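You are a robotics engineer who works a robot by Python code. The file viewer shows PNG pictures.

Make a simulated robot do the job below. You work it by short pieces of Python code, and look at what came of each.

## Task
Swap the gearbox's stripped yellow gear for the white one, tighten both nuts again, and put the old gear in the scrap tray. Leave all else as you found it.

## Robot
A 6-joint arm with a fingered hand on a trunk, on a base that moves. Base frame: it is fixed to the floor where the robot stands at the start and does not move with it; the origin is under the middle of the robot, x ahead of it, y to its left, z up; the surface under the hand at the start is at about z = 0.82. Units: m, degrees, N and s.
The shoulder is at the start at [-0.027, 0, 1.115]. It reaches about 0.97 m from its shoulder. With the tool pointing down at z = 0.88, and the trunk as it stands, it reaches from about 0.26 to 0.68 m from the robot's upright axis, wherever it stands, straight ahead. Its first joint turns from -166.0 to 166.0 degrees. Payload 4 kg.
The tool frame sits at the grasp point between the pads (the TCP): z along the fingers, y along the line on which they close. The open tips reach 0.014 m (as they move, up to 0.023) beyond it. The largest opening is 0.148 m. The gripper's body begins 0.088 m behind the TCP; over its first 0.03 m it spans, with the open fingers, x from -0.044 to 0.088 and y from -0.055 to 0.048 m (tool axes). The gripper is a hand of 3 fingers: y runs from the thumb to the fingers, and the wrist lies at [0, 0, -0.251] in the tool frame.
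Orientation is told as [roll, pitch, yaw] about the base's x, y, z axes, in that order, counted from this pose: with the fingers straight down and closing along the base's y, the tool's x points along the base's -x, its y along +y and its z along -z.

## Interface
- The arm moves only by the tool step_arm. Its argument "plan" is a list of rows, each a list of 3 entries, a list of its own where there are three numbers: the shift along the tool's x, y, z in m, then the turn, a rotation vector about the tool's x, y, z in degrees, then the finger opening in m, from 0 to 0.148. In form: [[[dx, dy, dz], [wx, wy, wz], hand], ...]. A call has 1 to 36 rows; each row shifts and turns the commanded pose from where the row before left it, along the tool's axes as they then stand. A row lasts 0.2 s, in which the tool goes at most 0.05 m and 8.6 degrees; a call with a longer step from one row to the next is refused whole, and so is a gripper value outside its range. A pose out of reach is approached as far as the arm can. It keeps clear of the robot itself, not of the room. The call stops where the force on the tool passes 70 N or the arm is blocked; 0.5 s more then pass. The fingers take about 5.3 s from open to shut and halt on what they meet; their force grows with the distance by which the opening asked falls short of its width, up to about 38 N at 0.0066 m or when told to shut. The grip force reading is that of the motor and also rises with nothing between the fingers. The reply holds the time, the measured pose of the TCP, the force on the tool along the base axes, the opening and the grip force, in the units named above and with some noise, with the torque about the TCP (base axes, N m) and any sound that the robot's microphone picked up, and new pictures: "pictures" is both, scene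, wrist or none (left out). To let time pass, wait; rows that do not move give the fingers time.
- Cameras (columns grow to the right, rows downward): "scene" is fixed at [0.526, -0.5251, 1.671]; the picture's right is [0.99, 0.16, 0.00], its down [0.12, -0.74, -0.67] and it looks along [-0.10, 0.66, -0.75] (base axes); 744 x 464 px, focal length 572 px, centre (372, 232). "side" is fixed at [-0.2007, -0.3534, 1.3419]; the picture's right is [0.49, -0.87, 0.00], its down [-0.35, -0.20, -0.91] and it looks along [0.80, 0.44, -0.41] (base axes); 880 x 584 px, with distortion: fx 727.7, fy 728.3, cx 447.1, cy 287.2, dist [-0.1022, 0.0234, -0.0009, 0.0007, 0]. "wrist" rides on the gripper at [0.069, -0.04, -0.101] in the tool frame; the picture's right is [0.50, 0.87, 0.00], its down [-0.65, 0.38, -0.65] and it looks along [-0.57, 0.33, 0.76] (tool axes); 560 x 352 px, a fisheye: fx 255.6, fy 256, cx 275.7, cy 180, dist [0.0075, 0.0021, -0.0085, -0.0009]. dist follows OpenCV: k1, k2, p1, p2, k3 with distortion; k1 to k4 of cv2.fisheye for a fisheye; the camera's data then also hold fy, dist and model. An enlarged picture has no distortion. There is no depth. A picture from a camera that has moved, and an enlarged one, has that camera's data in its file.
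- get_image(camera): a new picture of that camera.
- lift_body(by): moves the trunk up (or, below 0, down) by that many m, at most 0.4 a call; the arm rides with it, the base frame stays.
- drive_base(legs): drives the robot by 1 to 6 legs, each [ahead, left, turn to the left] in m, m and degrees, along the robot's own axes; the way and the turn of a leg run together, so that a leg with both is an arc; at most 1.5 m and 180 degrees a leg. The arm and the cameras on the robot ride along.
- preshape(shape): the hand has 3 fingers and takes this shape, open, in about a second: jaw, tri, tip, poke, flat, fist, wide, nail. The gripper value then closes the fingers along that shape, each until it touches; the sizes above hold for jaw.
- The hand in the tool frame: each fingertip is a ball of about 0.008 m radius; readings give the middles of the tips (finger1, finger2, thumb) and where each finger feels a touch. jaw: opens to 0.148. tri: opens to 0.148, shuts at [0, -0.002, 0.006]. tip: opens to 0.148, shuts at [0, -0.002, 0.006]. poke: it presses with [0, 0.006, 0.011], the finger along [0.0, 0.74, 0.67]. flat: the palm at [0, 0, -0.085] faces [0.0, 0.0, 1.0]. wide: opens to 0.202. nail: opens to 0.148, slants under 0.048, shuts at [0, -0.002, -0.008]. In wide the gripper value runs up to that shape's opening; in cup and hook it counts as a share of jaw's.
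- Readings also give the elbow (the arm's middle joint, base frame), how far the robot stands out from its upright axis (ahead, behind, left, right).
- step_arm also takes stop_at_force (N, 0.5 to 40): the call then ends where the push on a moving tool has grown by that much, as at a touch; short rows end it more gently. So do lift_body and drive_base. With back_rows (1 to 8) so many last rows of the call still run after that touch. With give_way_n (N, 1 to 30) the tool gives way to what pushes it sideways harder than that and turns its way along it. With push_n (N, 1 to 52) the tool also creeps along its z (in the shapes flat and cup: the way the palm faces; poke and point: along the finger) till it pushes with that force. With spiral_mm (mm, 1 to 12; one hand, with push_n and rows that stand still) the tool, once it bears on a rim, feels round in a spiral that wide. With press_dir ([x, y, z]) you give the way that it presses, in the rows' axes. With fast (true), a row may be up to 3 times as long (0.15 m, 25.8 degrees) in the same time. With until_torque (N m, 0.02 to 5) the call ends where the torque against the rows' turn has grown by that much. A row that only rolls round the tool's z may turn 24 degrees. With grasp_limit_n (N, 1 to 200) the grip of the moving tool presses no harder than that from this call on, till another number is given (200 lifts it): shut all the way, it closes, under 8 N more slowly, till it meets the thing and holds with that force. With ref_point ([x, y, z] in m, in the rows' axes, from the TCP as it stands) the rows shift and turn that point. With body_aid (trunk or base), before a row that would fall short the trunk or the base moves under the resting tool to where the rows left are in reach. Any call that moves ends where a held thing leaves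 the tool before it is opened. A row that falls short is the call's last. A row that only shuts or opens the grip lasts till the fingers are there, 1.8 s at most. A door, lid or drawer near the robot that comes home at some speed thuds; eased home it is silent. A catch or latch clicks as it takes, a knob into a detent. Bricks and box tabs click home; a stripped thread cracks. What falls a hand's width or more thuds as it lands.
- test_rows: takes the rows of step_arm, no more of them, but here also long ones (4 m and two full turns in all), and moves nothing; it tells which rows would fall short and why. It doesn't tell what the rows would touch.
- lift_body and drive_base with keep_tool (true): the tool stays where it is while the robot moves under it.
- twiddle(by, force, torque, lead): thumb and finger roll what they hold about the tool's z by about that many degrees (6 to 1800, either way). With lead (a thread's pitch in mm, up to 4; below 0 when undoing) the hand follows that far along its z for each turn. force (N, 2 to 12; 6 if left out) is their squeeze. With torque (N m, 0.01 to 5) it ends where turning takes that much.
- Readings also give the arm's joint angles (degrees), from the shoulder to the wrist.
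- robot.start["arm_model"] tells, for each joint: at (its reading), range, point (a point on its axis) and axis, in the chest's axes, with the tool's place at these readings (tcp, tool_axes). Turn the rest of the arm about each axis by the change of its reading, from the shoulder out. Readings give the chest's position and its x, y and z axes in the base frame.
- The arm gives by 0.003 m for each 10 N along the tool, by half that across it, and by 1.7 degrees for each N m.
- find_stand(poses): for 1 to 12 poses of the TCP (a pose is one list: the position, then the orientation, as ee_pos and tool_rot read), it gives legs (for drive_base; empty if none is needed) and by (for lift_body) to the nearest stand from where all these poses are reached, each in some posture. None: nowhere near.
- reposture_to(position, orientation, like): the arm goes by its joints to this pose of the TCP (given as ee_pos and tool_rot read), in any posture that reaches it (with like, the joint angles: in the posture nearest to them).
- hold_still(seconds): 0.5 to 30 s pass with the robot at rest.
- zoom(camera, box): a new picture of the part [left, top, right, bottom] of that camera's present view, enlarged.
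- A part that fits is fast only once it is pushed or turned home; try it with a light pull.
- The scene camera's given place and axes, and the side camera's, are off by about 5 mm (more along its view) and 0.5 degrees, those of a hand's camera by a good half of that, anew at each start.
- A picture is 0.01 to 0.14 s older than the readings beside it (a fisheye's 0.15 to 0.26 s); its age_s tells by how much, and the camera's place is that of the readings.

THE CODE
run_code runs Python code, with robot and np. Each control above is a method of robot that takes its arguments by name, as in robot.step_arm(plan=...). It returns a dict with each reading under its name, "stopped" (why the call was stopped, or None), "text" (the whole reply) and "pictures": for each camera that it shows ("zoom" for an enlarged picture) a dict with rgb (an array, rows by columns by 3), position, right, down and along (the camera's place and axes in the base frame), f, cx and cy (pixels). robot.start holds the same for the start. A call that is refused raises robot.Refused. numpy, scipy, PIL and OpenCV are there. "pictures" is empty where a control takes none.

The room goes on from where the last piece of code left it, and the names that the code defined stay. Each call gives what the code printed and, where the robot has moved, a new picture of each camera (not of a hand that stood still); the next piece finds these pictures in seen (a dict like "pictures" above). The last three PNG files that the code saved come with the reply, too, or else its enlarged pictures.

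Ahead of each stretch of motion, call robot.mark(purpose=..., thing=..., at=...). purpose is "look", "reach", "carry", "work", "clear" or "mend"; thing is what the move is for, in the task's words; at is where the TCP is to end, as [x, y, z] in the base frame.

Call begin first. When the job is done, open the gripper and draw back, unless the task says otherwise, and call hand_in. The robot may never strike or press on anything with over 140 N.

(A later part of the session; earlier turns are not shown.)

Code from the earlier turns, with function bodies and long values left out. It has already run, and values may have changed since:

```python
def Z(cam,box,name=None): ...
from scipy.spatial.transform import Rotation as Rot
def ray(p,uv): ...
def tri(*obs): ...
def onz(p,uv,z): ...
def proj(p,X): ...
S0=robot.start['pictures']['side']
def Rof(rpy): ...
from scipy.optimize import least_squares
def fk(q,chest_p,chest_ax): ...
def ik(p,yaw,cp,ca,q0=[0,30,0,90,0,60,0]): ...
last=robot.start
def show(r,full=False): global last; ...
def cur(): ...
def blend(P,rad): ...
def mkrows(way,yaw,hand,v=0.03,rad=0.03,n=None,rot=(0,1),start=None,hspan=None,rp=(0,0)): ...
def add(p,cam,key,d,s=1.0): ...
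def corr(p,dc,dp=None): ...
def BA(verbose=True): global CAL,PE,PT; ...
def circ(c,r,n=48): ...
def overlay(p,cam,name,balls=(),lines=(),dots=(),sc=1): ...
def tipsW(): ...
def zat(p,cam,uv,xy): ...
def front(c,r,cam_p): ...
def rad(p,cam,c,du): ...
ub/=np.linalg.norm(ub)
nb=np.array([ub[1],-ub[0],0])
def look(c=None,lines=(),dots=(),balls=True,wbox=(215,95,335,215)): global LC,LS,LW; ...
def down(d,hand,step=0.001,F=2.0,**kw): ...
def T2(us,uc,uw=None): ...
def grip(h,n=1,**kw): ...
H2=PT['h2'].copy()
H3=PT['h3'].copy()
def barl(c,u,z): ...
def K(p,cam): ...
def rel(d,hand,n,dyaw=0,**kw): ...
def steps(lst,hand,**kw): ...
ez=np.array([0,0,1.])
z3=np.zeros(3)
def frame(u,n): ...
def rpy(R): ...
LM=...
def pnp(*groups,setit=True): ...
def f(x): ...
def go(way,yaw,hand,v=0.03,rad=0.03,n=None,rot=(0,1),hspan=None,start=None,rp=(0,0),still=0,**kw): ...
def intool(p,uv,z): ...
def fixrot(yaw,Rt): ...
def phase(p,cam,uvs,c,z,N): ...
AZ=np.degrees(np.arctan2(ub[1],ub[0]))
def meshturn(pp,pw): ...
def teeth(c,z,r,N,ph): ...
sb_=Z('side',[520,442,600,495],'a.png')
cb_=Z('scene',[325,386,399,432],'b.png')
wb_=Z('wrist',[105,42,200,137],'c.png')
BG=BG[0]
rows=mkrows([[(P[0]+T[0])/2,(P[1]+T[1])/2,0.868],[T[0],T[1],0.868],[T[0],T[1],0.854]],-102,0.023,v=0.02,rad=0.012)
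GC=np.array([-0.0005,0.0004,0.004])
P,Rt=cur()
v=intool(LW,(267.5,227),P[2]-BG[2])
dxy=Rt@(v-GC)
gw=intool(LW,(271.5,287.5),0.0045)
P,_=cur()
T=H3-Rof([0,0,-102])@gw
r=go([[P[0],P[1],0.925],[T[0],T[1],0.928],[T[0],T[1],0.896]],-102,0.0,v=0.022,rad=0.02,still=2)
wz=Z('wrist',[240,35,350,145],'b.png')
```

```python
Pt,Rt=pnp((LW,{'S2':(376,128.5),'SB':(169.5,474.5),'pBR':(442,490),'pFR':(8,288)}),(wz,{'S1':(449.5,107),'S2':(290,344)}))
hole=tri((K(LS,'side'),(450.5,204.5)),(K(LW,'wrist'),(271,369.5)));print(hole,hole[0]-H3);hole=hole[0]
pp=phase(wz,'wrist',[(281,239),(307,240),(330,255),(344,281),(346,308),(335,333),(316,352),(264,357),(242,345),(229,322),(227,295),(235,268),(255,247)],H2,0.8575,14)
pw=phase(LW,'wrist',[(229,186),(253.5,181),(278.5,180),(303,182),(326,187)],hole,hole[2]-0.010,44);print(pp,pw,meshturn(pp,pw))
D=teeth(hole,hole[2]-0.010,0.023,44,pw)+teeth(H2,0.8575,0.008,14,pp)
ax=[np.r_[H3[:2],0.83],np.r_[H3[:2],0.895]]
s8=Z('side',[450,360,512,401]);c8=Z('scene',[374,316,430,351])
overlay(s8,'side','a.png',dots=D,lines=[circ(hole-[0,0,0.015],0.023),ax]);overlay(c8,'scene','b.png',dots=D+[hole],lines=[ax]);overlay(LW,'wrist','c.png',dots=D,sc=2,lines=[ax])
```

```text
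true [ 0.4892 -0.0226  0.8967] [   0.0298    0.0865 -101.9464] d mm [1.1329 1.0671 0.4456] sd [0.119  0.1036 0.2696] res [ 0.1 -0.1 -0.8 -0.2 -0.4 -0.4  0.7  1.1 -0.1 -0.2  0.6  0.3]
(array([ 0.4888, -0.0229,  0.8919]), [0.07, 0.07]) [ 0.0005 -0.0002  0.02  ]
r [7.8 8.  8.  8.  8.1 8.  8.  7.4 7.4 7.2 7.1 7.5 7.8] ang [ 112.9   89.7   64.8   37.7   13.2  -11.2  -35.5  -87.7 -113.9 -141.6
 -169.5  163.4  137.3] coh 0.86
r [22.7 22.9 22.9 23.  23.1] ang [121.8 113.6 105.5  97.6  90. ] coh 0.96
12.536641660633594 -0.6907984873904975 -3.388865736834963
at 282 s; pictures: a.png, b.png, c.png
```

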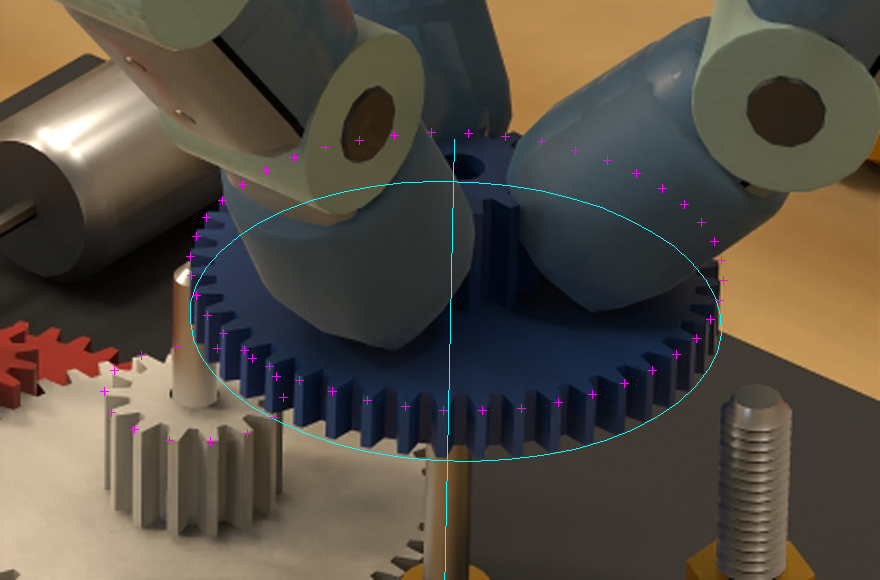

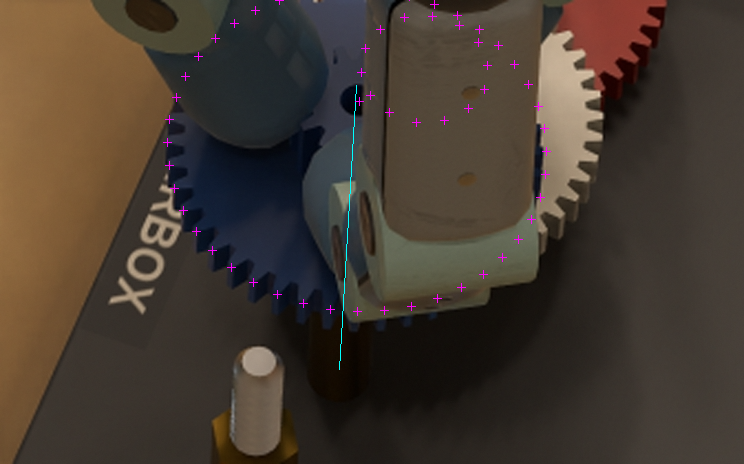

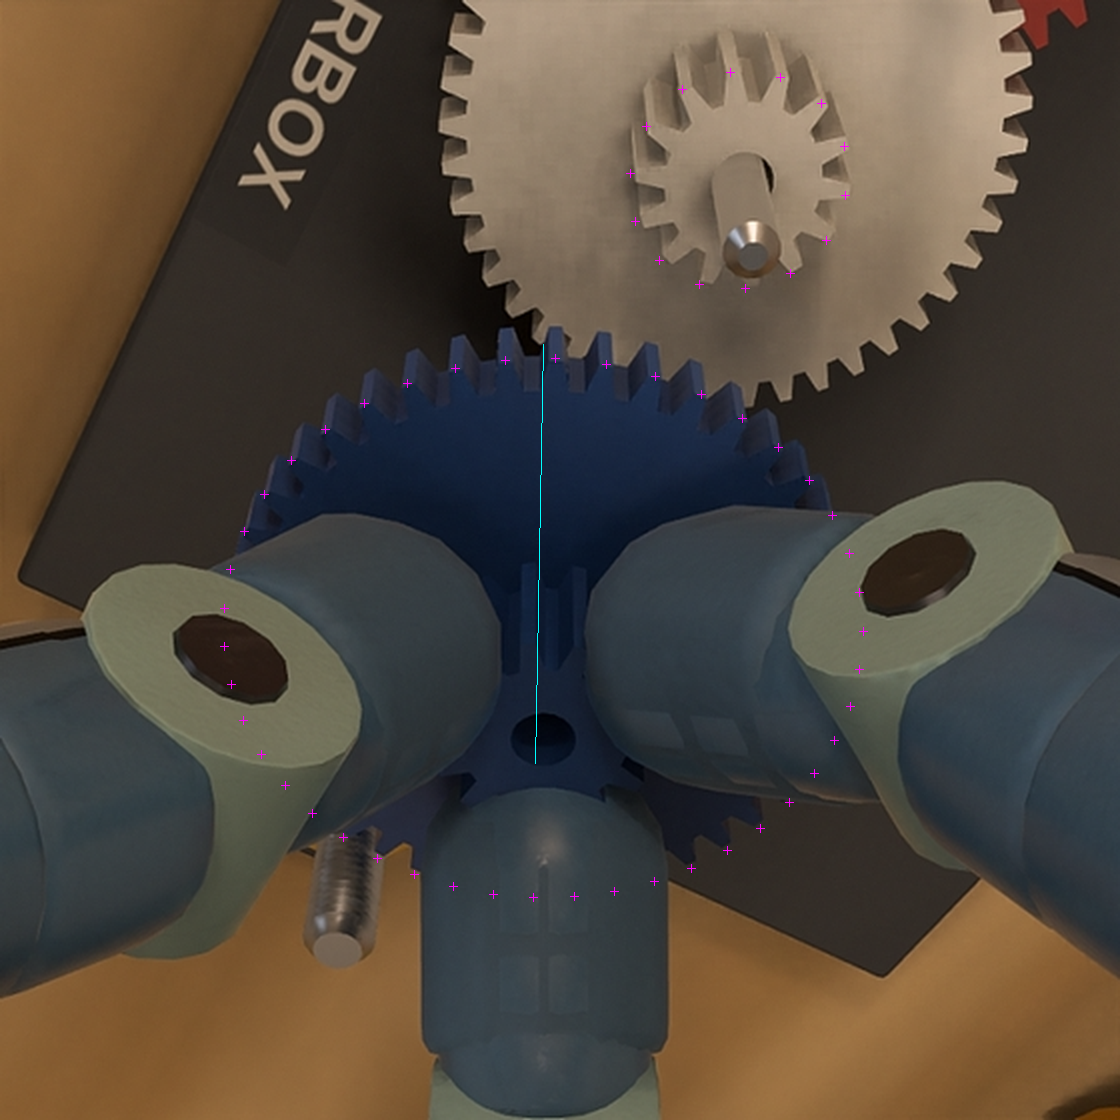

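```python
dxy=np.array([-0.0004,0.00015,0])
r=steps([(dxy/2-0.001*ez,-1.7*ez),(dxy/2-0.002*ez,-1.7*ez),(-0.002*ez,z3)]+[(-0.001*ez,z3)]*4+[(-0.002*ez,z3)]*4+[(-0.0012*ez,z3)]*11,0.0,stop_at_force=4.0)
look(c=[H3[0],H3[1],0.860],wbox=(205,70,345,210),balls=False)
```

```text
time_s: 286.4 | ee_pos: [0.489, -0.0234, 0.8688] | tool_rot: [0.0, 0.1, -105.4] | wrist_force: [0.1, 0.6, 0.1] | moment: [0.04, 0.02, 0.01] | opening: 0.0091 | grasp_force: 5.9 | fingertips: [[0.0109, 0.0056, 0.0053], [-0.0099, 0.0069, 0.0054], [0.0005, -0.0129, 0.0066]] | touch: [[0.0062, 0.0031, 0.0067], [-0.0049, 0.0032, 0.0056], [0.0, -0.0073, 0.0059]] | joints allow a turn about the tool's z of: [160.0, -180.0] | stopped in row 22: the force on the tool changed by as much as was asked; the commanded pose now lies on the row's line, as far along as the tool got
at 286 s; pictures: scene, wrist, side, a.png, b.png, c.png
```

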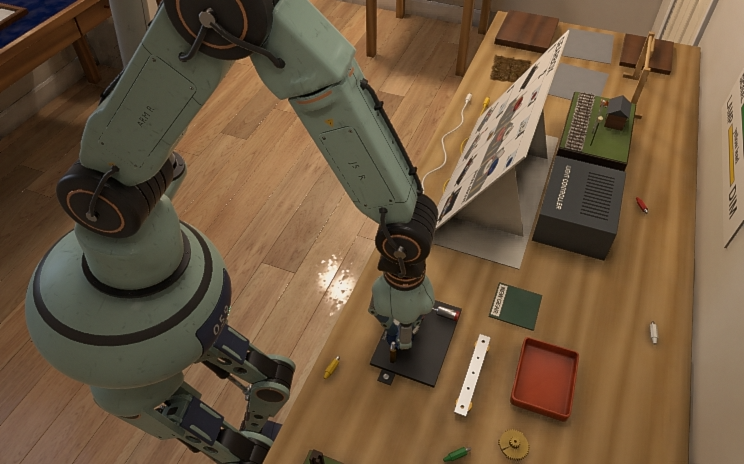

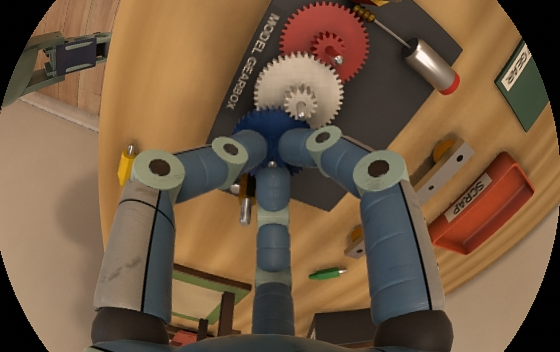

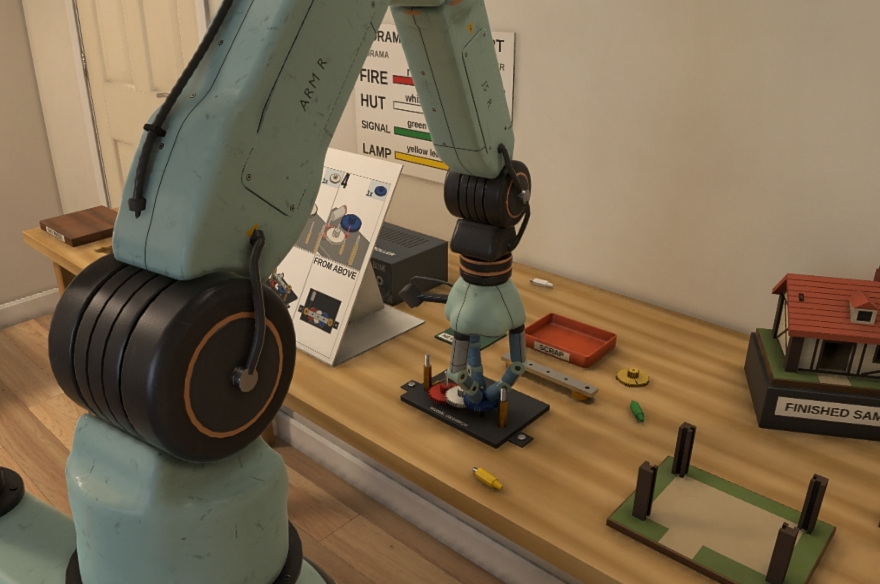

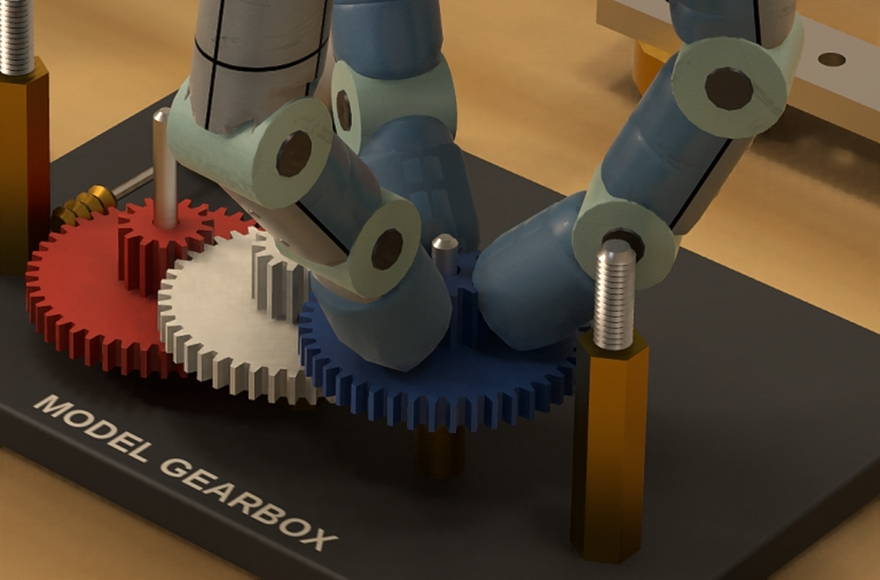

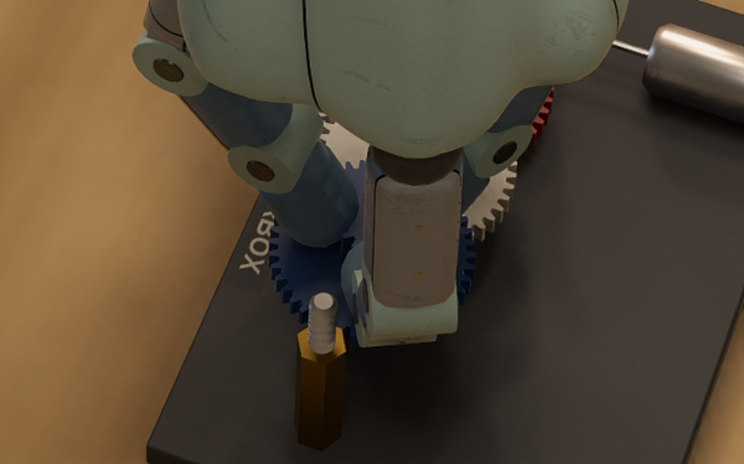

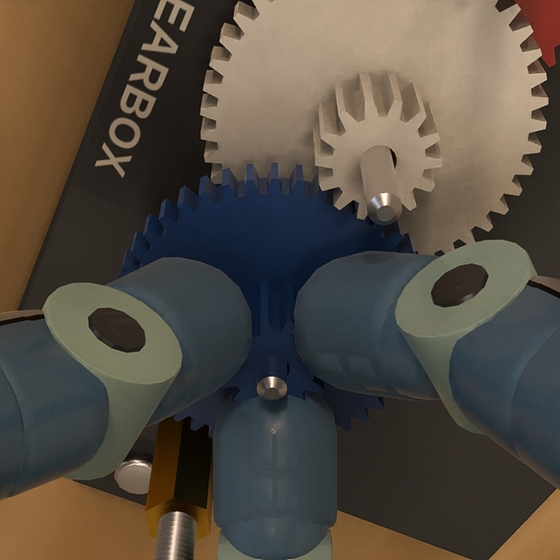

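```python
sb_=Z('side',[495,338,615,418],'a.png');cb_=Z('scene',[400,328,550,422],'b.png');wb_=Z('wrist',[335,125,485,275],'c.png');wb_['tool']=cur()
```

```text
at 286 s; pictures: a.png, b.png, c.png
```

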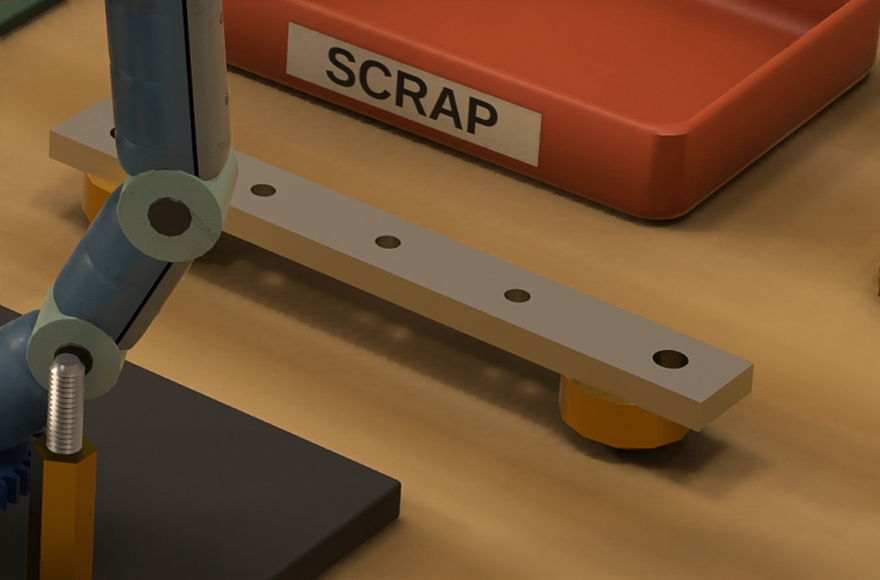

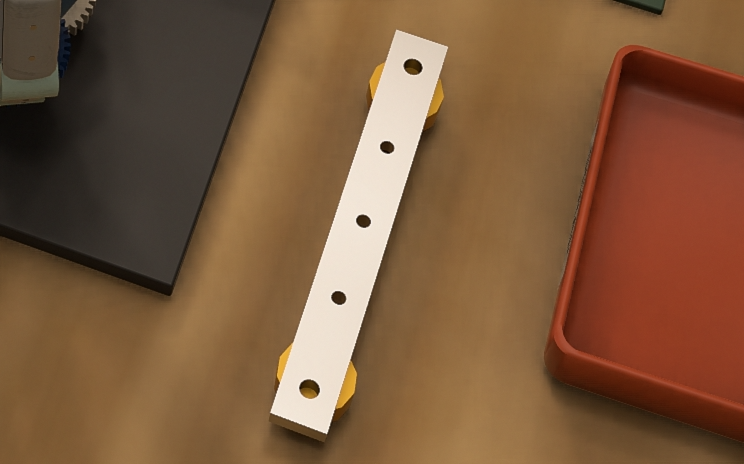

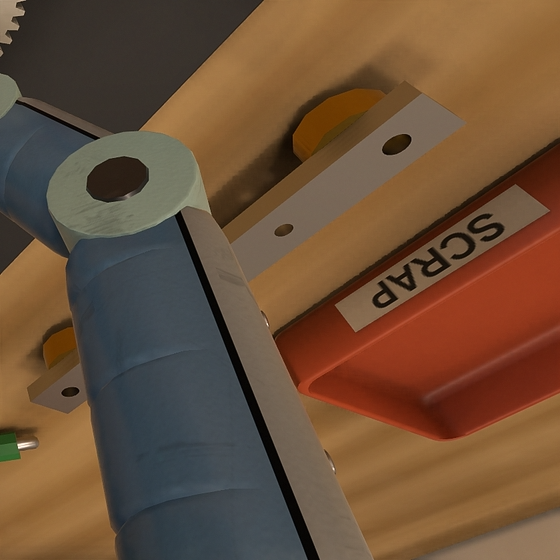

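```python
hs=[tri((K(sb_,'side'),a),(K(cb_,'scene'),b)) for a,b in [((263,190),(387,147)),((387.5,242),(363.5,221)),((517.5,295.5),(338.5,297.5)),((670,359),(309.5,389))]];print(hs)
bA=onz(K(cb_,'scene'),(413,66.5),hs[1][0][2]);u2=bA-hs[3][0];u2[2]=0;u2/=np.linalg.norm(u2);n2=np.array([u2[1],-u2[0],0]);az2=np.degrees(np.arctan2(u2[1],u2[0]));print(az2)
B2=hs[1][0];G2=B2+0.0055*n2;G2[2]=0.8417
P,_=cur()
robot.mark(purpose='clear',thing='blue gear',at=P.tolist())
r=grip(0.021)
robot.mark(purpose='reach',thing='gearbox top bar',at=G2.tolist())
r=go([[P[0],P[1],0.925],[G2[0],G2[1],0.905],G2],az2-180,0.048,v=0.022,rad=0.025,rot=(0.2,0.8),hspan=(0.17,0.021),still=2)
look(c=B2,wbox=(175,40,395,260),dots=[h[0] for h in hs]+[bA])
```

```text
[(array([ 0.6181, -0.034 ,  0.8398]), [0.05, 0.05]), (array([ 0.6117, -0.0621,  0.8396]), [0.01, 0.01]), (array([ 0.605 , -0.0904,  0.8398]), [0.07, 0.07]), (array([ 0.5977, -0.1224,  0.8396]), [0.02, 0.02])]
77.00814691064518
time_s: 287.6 | ee_pos: [0.4881, -0.0251, 0.8692] | tool_rot: [0.0, 0.1, -105.4] | wrist_force: [0.4, 0.0, 0.6] | mean force: [-0.32, 0.53, 0.47] | moment: [-0.01, 0.01, 0.0] | opening: 0.0197 | grasp_force: 0.1 | fingertips: [[0.016, 0.0093, 0.0062], [-0.0145, 0.0082, 0.0058], [0.0001, -0.0182, 0.0066]] | joints allow a turn about the tool's z of: [160.0, -180.0]
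time_s: 291.5 | ee_pos: [0.6176, -0.062, 0.8396] | tool_rot: [-0.3, 0.1, -103.4] | wrist_force: [-0.5, -0.5, 0.4] | mean force: [0.04, -0.05, -0.2] | moment: [0.0, 0.01, 0.02] | opening: 0.0473 | grasp_force: 0.0 | fingertips: [[0.0283, 0.0163, 0.0067], [-0.0282, 0.0166, 0.0057], [-0.0003, -0.0323, 0.0056]] | joints allow a turn about the tool's z of: [160.0, -170.0]
at 292 s; pictures: scene, wrist, side, a.png, b.png, c.png
```

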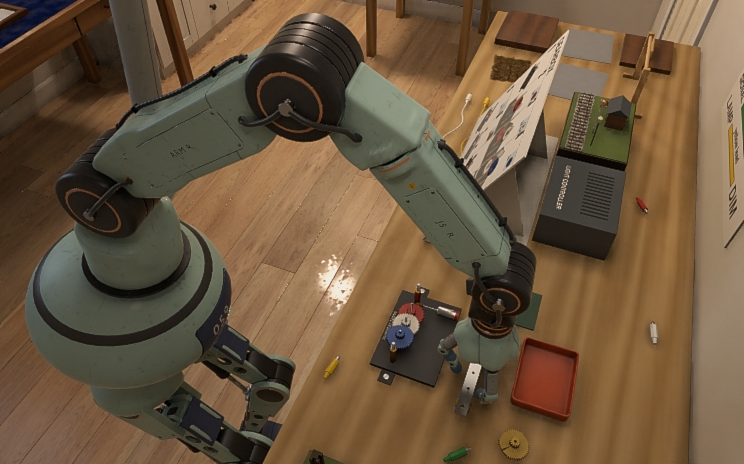

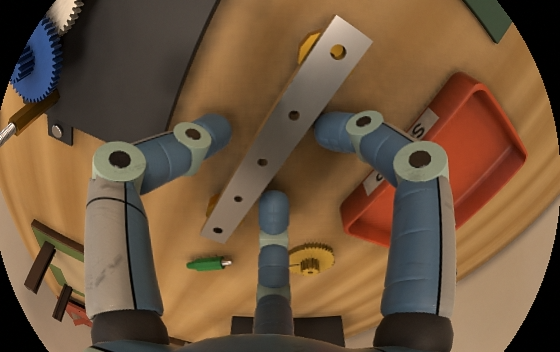

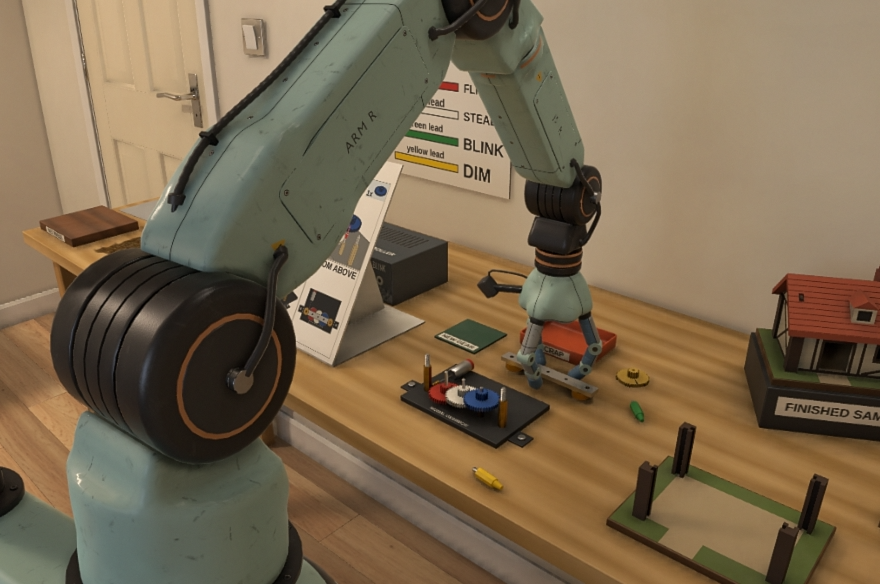

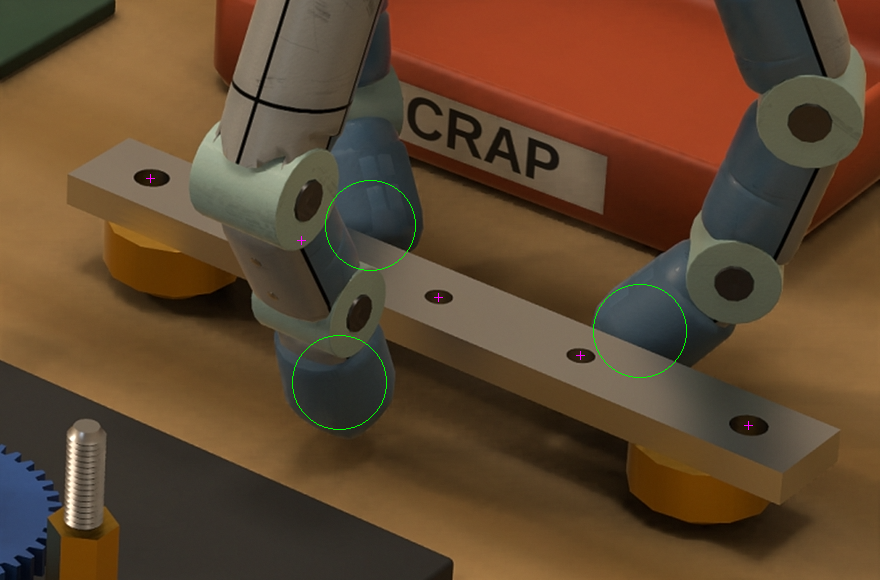

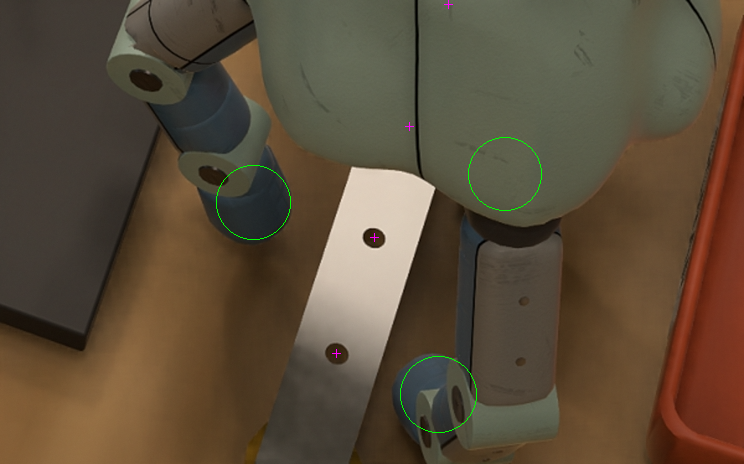

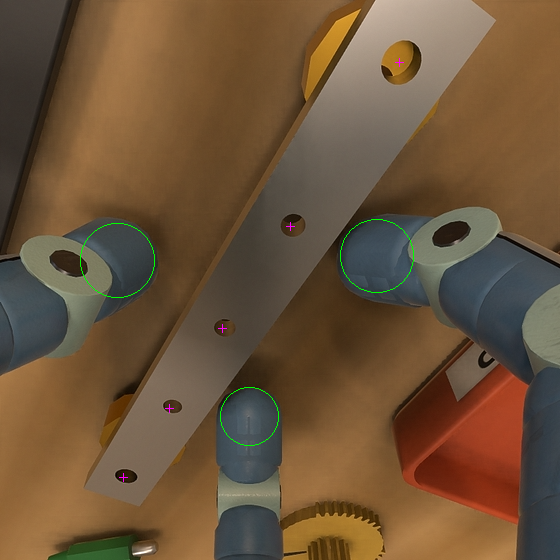

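```python
LM.update({'Sb1':hs[0][0],'Sb2':hs[1][0],'Sb3':hs[2][0],'SbB':hs[3][0],'SbA':bA})
Pt,Rt=pnp((LW,{'SbA':(401,62),'Sb1':(293,225.5),'Sb2':(224.5,327.5),'Sb3':(172.5,406.5),'SbB':(126,476.5)}))
G2=B2+0.0052*n2;G2[2]=0.8416
dd=G2-Pt;w=fixrot(az2-180,Rt);print(dd,w)
r=steps([(dd/2,w/2)]*2,0.036)
r=grip(0.0,3,grasp_limit_n=4)
look(c=B2,wbox=(175,40,395,260),dots=[h[0] for h in hs]+[bA],balls=False)
```

```text
true [ 0.617  -0.062   0.8403] [  -0.3011    0.1362 -103.4392] d mm [-0.5661 -0.0001  0.7484] sd [0.1145 0.1514 0.2894] res [ 0.3 -0.1 -0.4  0.1  0.4  0.1 -0.6  0.3  0.1 -0.5]
[-0.0003 -0.0013  0.0013] [-0.2014 -0.262   0.447 ]
time_s: 292.4 | ee_pos: [0.6167, -0.0643, 0.8416] | tool_rot: [0.3, -0.3, -102.8] | wrist_force: [0.7, -0.4, 0.4] | moment: [-0.02, 0.02, 0.0] | opening: 0.0347 | grasp_force: 0.1 | fingertips: [[0.0195, 0.0109, 0.0051], [-0.0201, 0.0121, 0.0048], [-0.0004, -0.0237, 0.0063]] | joints allow a turn about the tool's z of: [160.0, -170.0]
time_s: 294.0 | ee_pos: [0.6167, -0.0642, 0.8415] | tool_rot: [0.3, -0.3, -102.8] | wrist_force: [-0.3, 0.5, -0.1] | mean force: [-0.06, -0.01, 0.3] | moment: [-0.01, -0.03, -0.01] | opening: 0.0227 | grasp_force: 3.9 | fingertips: [[0.0143, 0.0086, 0.0051], [-0.013, 0.0087, 0.0051], [0.0002, -0.021, 0.0059]] | touch: [[0.0139, 0.0034, 0.0044], [-0.0125, 0.0026, 0.0064], [-0.0001, -0.0149, 0.0067]] | joints allow a turn about the tool's z of: [160.0, -170.0]
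at 294 s; pictures: scene, wrist, side, a.png, b.png, c.png
```

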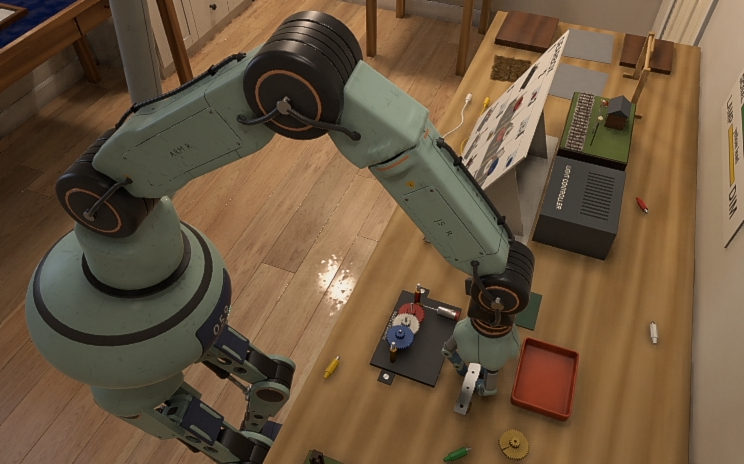

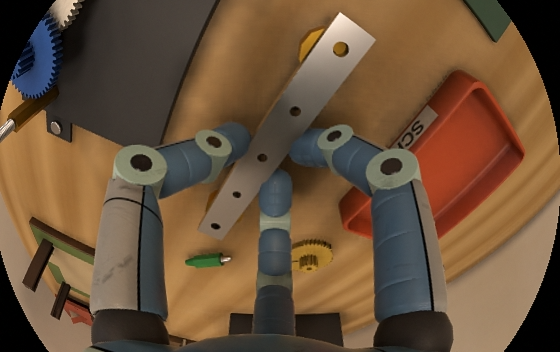

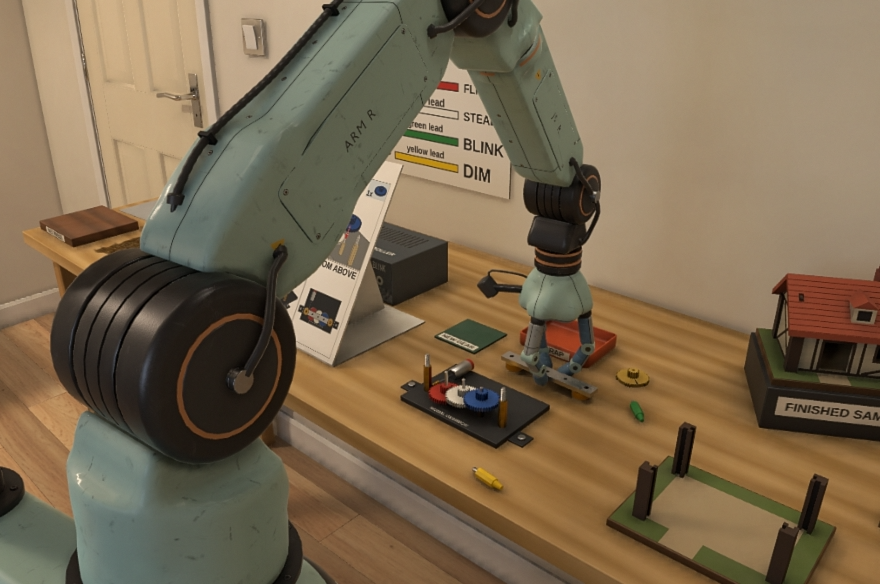

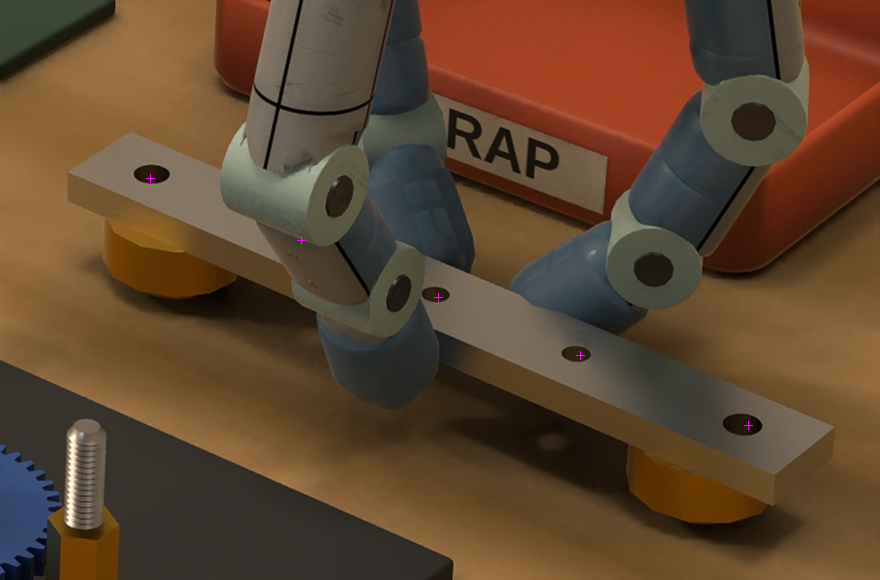

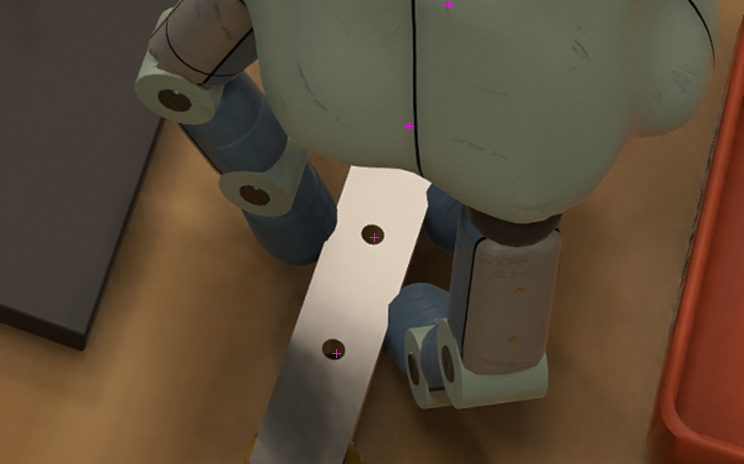

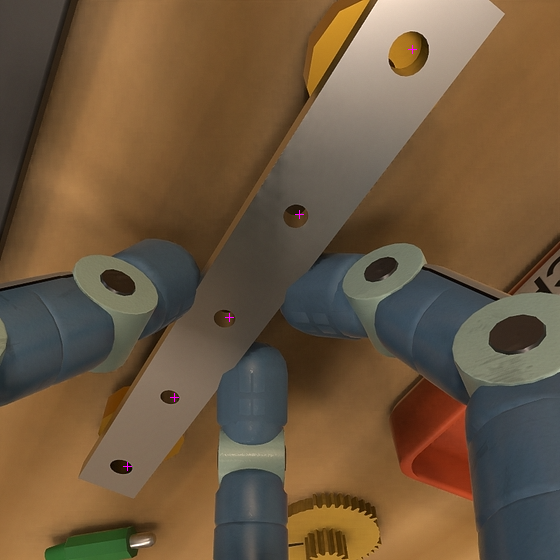

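```python
P,Rt=cur()
hb=tri((K(LS,'side'),(742.5,424.5)),(K(LW,'wrist'),(121,467)))[0];ha=tri((K(LS,'side'),(151.5,174)),(K(LW,'wrist'),(408.5,53.5)))[0]
d=ha-hb;azb=np.degrees(np.arctan2(d[1],d[0]));ob=(ha+hb)/2;print(ha,hb,azb)
yaw=last['tool_rot'][2]+AZ-azb
T=np.r_[H2[:2],0.8945]+Rot.from_euler('z',AZ-azb,degrees=True).as_matrix()@(P-ob);print(T,yaw)
robot.mark(purpose='carry',thing='gearbox top bar',at=[T[0],T[1],0.874])
r=go([[P[0],P[1],0.91],[T[0],T[1],0.925],T],yaw,0.0,v=0.018,rad=0.02,rot=(0.2,0.8),still=2)
def lookbar():
    global LS,LC,LW
    LS=Z('side',[405,335,535,421],'a.png');LC=Z('scene',[335,274,480,364],'b.png');LW=Z('wrist',[175,30,395,250],'c.png');LW['tool']=cur()
lookbar()
```

```text
[ 0.6248 -0.0023  0.841 ] [ 0.596  -0.1218  0.8407] 76.46823887381056
[0.5009 0.0035 0.8952] -101.75086374651832
time_s: 298.3 | ee_pos: [0.5033, 0.0033, 0.895] | tool_rot: [-0.3, 0.3, -101.7] | wrist_force: [1.0, -0.1, 0.0] | mean force: [0.2, -0.2, -0.16] | moment: [0.0, 0.01, 0.01] | opening: 0.023 | grasp_force: 3.6 | fingertips: [[0.0143, 0.0086, 0.0051], [-0.0127, 0.008, 0.0049], [0.0002, -0.021, 0.0059]] | touch: [[0.0132, 0.0029, 0.0047], [-0.013, 0.0024, 0.0047], [0.0, -0.0156, 0.0053]] | joints allow a turn about the tool's z of: [160.0, -180.0]
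at 298 s; pictures: scene, wrist, side, a.png, b.png, c.png
```

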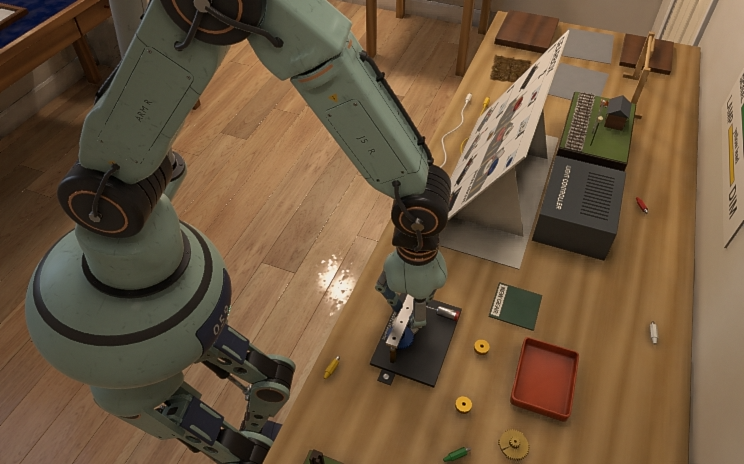

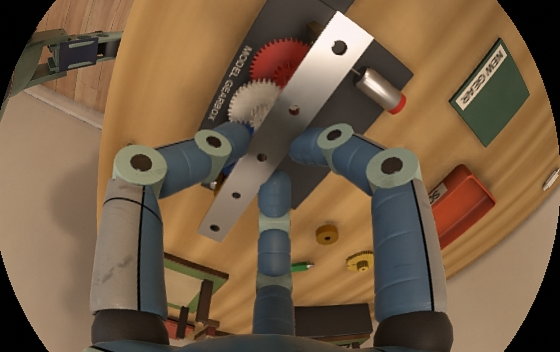

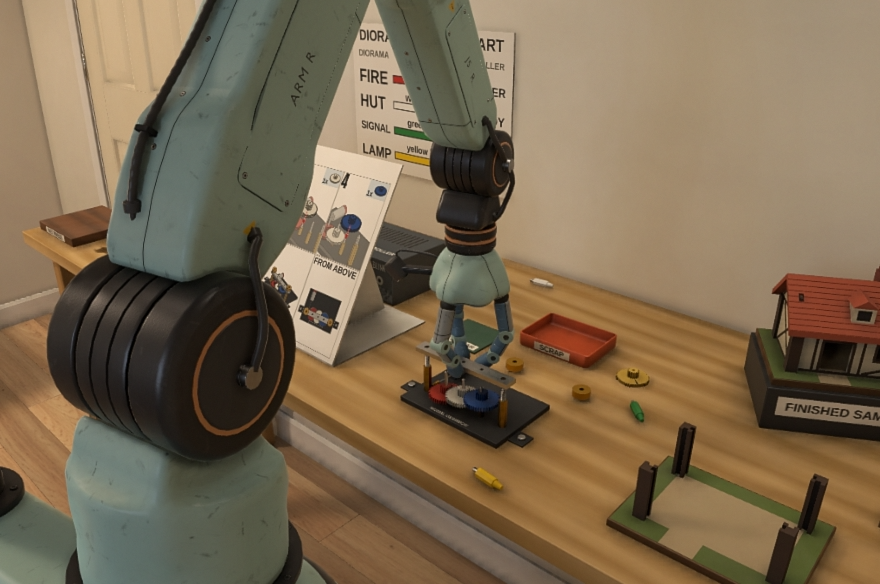

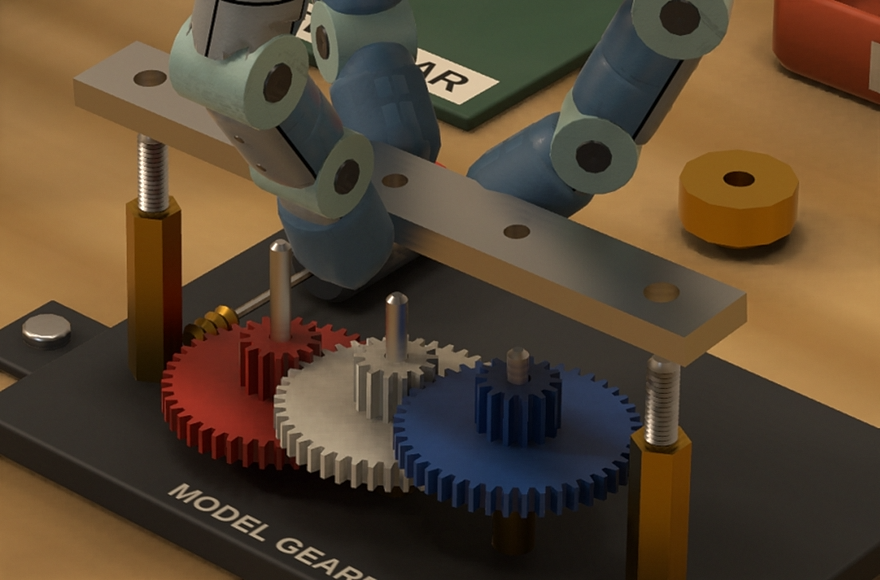

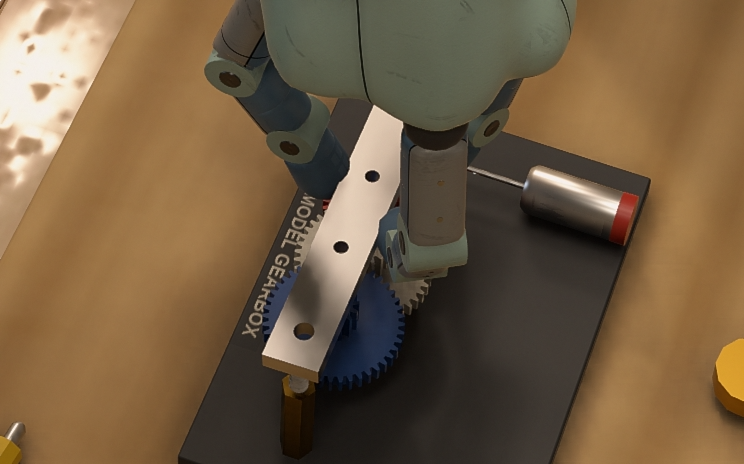

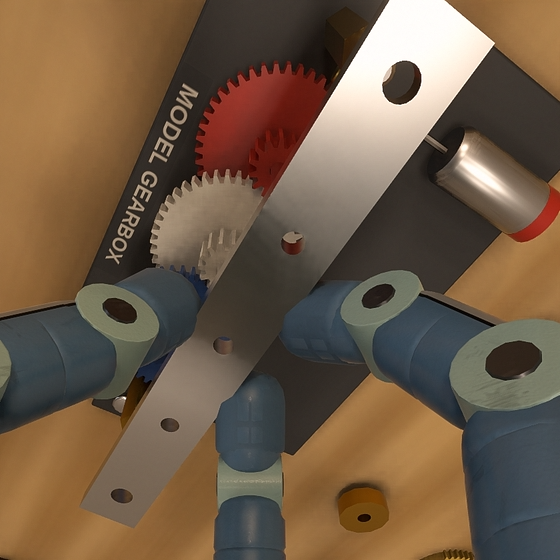

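```python
BP={'A':(0,0.0617,0),'1':(0,0.0289,0),'2':(0,0,0),'3':(0,-0.0289,0),'B':(0,-0.0617,0),'An':(-0.0088,0.0738,0),'Af':(0.0088,0.0738,0),'Bn':(-0.0088,-0.0738,0),'Bf':(0.0088,-0.0738,0)}
F0=frame(ub,nb)
def fitbar(os_,oc,ow,lm={}):
    P,Rt=LW['tool']
    def f(x):
        o=H2+F0@x[:3];R=F0@Rot.from_rotvec(x[3:6]).as_matrix();q=dict(LW);q['tool']=(P+x[6:9],Rot.from_rotvec(x[9:12]).as_matrix()@Rt);qw=K(q,'wrist');res=[]
        for cam,d in ((K(LS,'side'),os_),(K(LC,'scene'),oc),(qw,ow)):
            for k,uv in d.items(): res+=list((proj(cam,o+R@np.array(BP[k]))-uv)/(0.7 if len(k)==1 else 1.2))
        for k,uv in lm.items(): res+=list((proj(qw,LM[k])-uv)/1.5)
        return np.r_[res,x[6:9]/0.0012,x[9:]/0.002]
    s=least_squares(f,np.zeros(12),x_scale=0.001);sd=np.sqrt(np.diag(np.linalg.inv(s.jac.T@s.jac)))
    print('offset n,u,z mm',s.x[:3]*1000,'rot about n,u,z',np.degrees(s.x[3:6]),'sd',sd[:3]*1000,np.degrees(sd[3:6]),'tool d',s.x[6:9]*1000,'rms',np.sqrt(np.mean(s.fun**2)))
    return s.x
xb=fitbar({'A':(150,78),'2':(395,181),'3':(516.5,232),'B':(661,292.5),'An':(74,80),'Af':(138,41),'Bn':(687,338),'Bf':(747,294)},
 {'2':(372,176),'3':(341,247),'B':(304,331),'Bn':(262,353),'Bf':(319,372)},
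 {'A':(401.5,82),'1':(292.5,243),'2':(222.5,345),'3':(170,425),'B':(121,495.5),'Af':(495,43),'Bn':(81,508),'Bf':(135,528)})
```

```text
offset n,u,z mm [ 0.6812  1.268  22.2888] rot about n,u,z [-0.9805 -3.3895 -0.1572] sd [0.0995 0.094  0.0961] [0.0692 0.7399 0.0689] tool d [-1.3815  1.5916  0.6673] rms 0.8512458185532502
at 298 s; pictures: none, as the robot has not moved
```

```python
dd=-(F0@np.r_[xb[:2],0]);w=-np.degrees(F0@xb[3:6])
r=steps([(dd/4-0.0009*ez,w/4)]*4+[(z3,z3)]*2,0.0,ref_point=[0,-0.006,0.0012])
lookbar()
```

```text
time_s: 299.6 | ee_pos: [0.502, 0.0023, 0.8913] | tool_rot: [-3.5, 1.4, -101.4] | wrist_force: [0.1, 0.0, -0.2] | mean force: [0.26, -0.48, -0.36] | moment: [-0.01, -0.03, -0.02] | opening: 0.023 | grasp_force: 4.1 | fingertips: [[0.0143, 0.0086, 0.0051], [-0.0127, 0.008, 0.0049], [0.0002, -0.021, 0.0059]] | touch: [[0.0137, 0.003, 0.0043], [-0.0132, 0.0022, 0.0049], [-0.0004, -0.0158, 0.0055]] | joints allow a turn about the tool's z of: [160.0, -180.0]
at 300 s; pictures: scene, wrist, side, a.png, b.png, c.png
```

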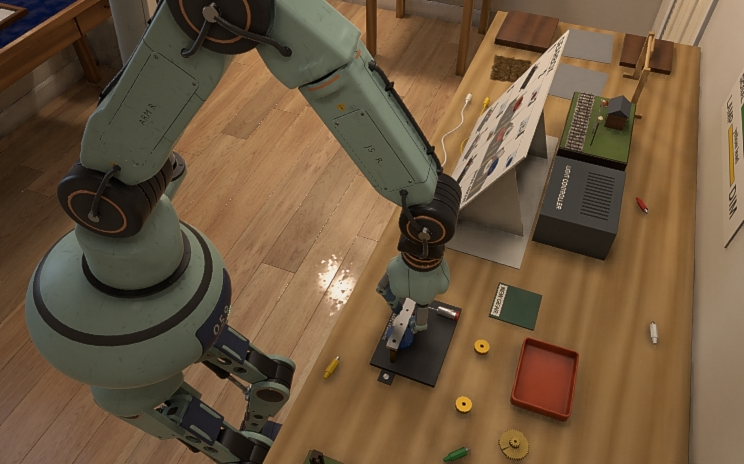

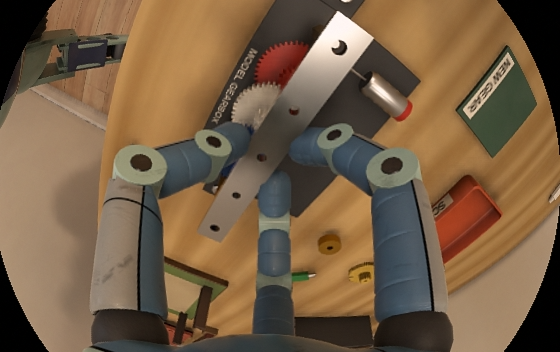

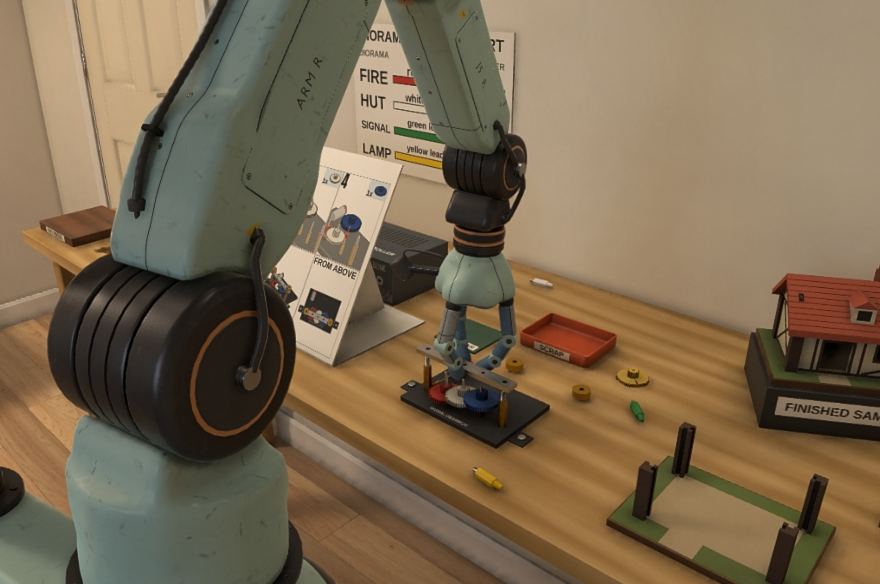

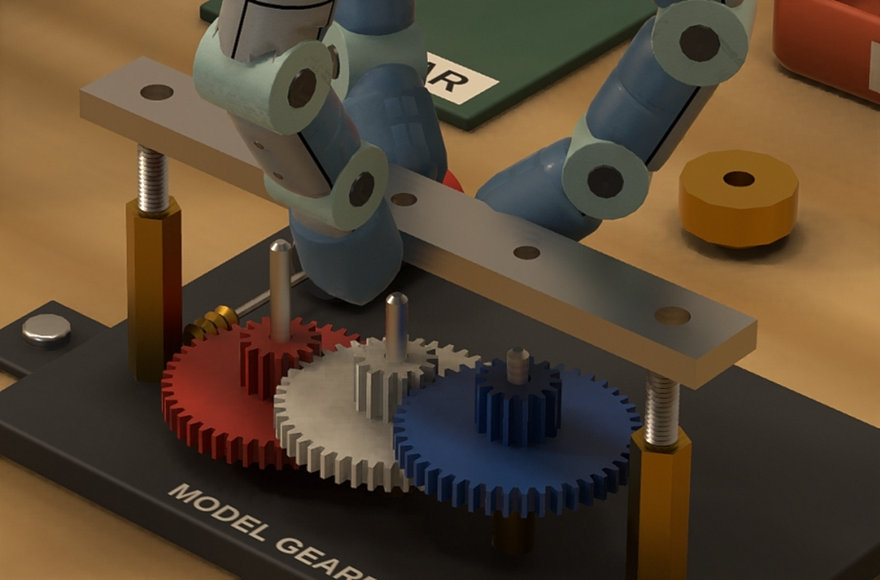

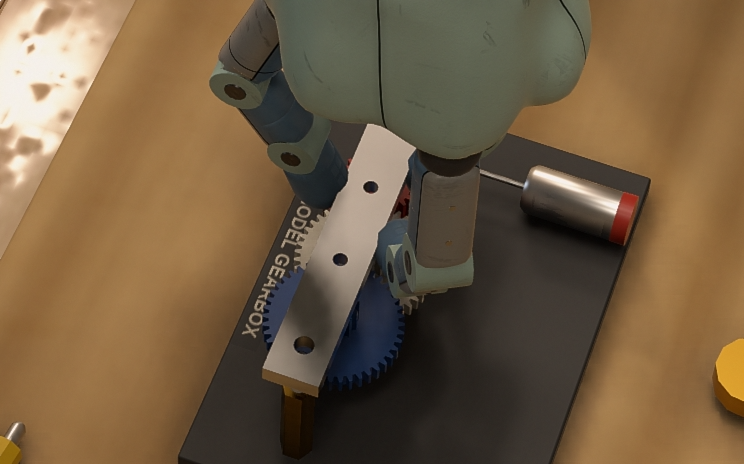

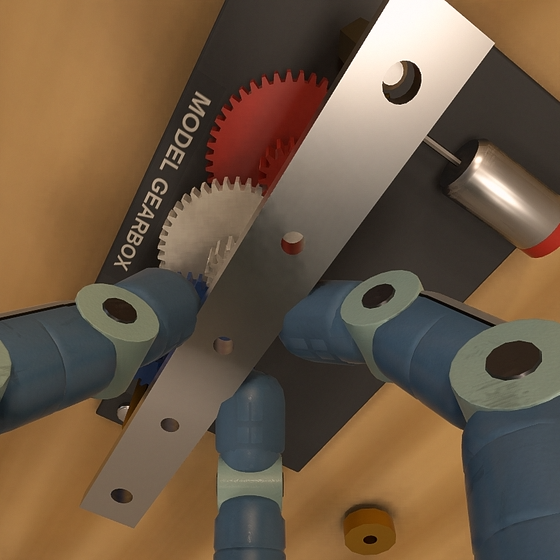

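```python
OW={'A':(401.5,82),'1':(292.5,243),'2':(222.5,345),'3':(170,425),'B':(121,495.5),'Af':(495,43),'Bn':(81,508),'Bf':(135,528)}
xb=fitbar({'A':(156.5,92.5),'2':(404,199.5),'3':(526.5,253),'B':(672,316),'An':(80,93),'Af':(144,57),'Bn':(697,360),'Bf':(757,319)},
 {'2':(371,187),'3':(340,259.5),'B':(304,345),'Bn':(262,367),'Bf':(319,387)},OW)
```

```text
offset n,u,z mm [ 1.0117 -0.6269 18.8762] rot about n,u,z [-0.0736 -0.9235  0.2684] sd [0.0998 0.094  0.0968] [0.0696 0.737  0.0697] tool d [-0.1195  0.7014  0.6538] rms 0.7805076217851155
at 300 s; pictures: none, as the robot has not moved
```

```python
dd=-(F0@np.r_[xb[:2],0]);w=-np.degrees(F0@(xb[3:6]*[1,0.5,1]))
r=steps([(dd/2-0.0004*ez,w/2)]*2+[(-0.001*ez,z3)]*5+[(z3,z3)]*2,0.0,ref_point=[0,-0.006,0.0012],stop_at_force=2.0)
lookbar()
```

```text
time_s: 301.6 | ee_pos: [0.5018, 0.0029, 0.8867] | tool_rot: [-4.1, 1.2, -101.9] | wrist_force: [0.3, 0.2, 0.5] | mean force: [-0.07, 0.6, -0.56] | moment: [0.03, 0.02, 0.03] | opening: 0.0231 | grasp_force: 4.7 | fingertips: [[0.0143, 0.0086, 0.0051], [-0.0127, 0.008, 0.0049], [0.0002, -0.021, 0.0059]] | touch: [[0.0145, 0.0028, 0.0055], [-0.0131, 0.002, 0.0046], [0.0002, -0.0167, 0.0067]] | joints allow a turn about the tool's z of: [160.0, -180.0]
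at 302 s; pictures: scene, wrist, side, a.png, b.png, c.png
```

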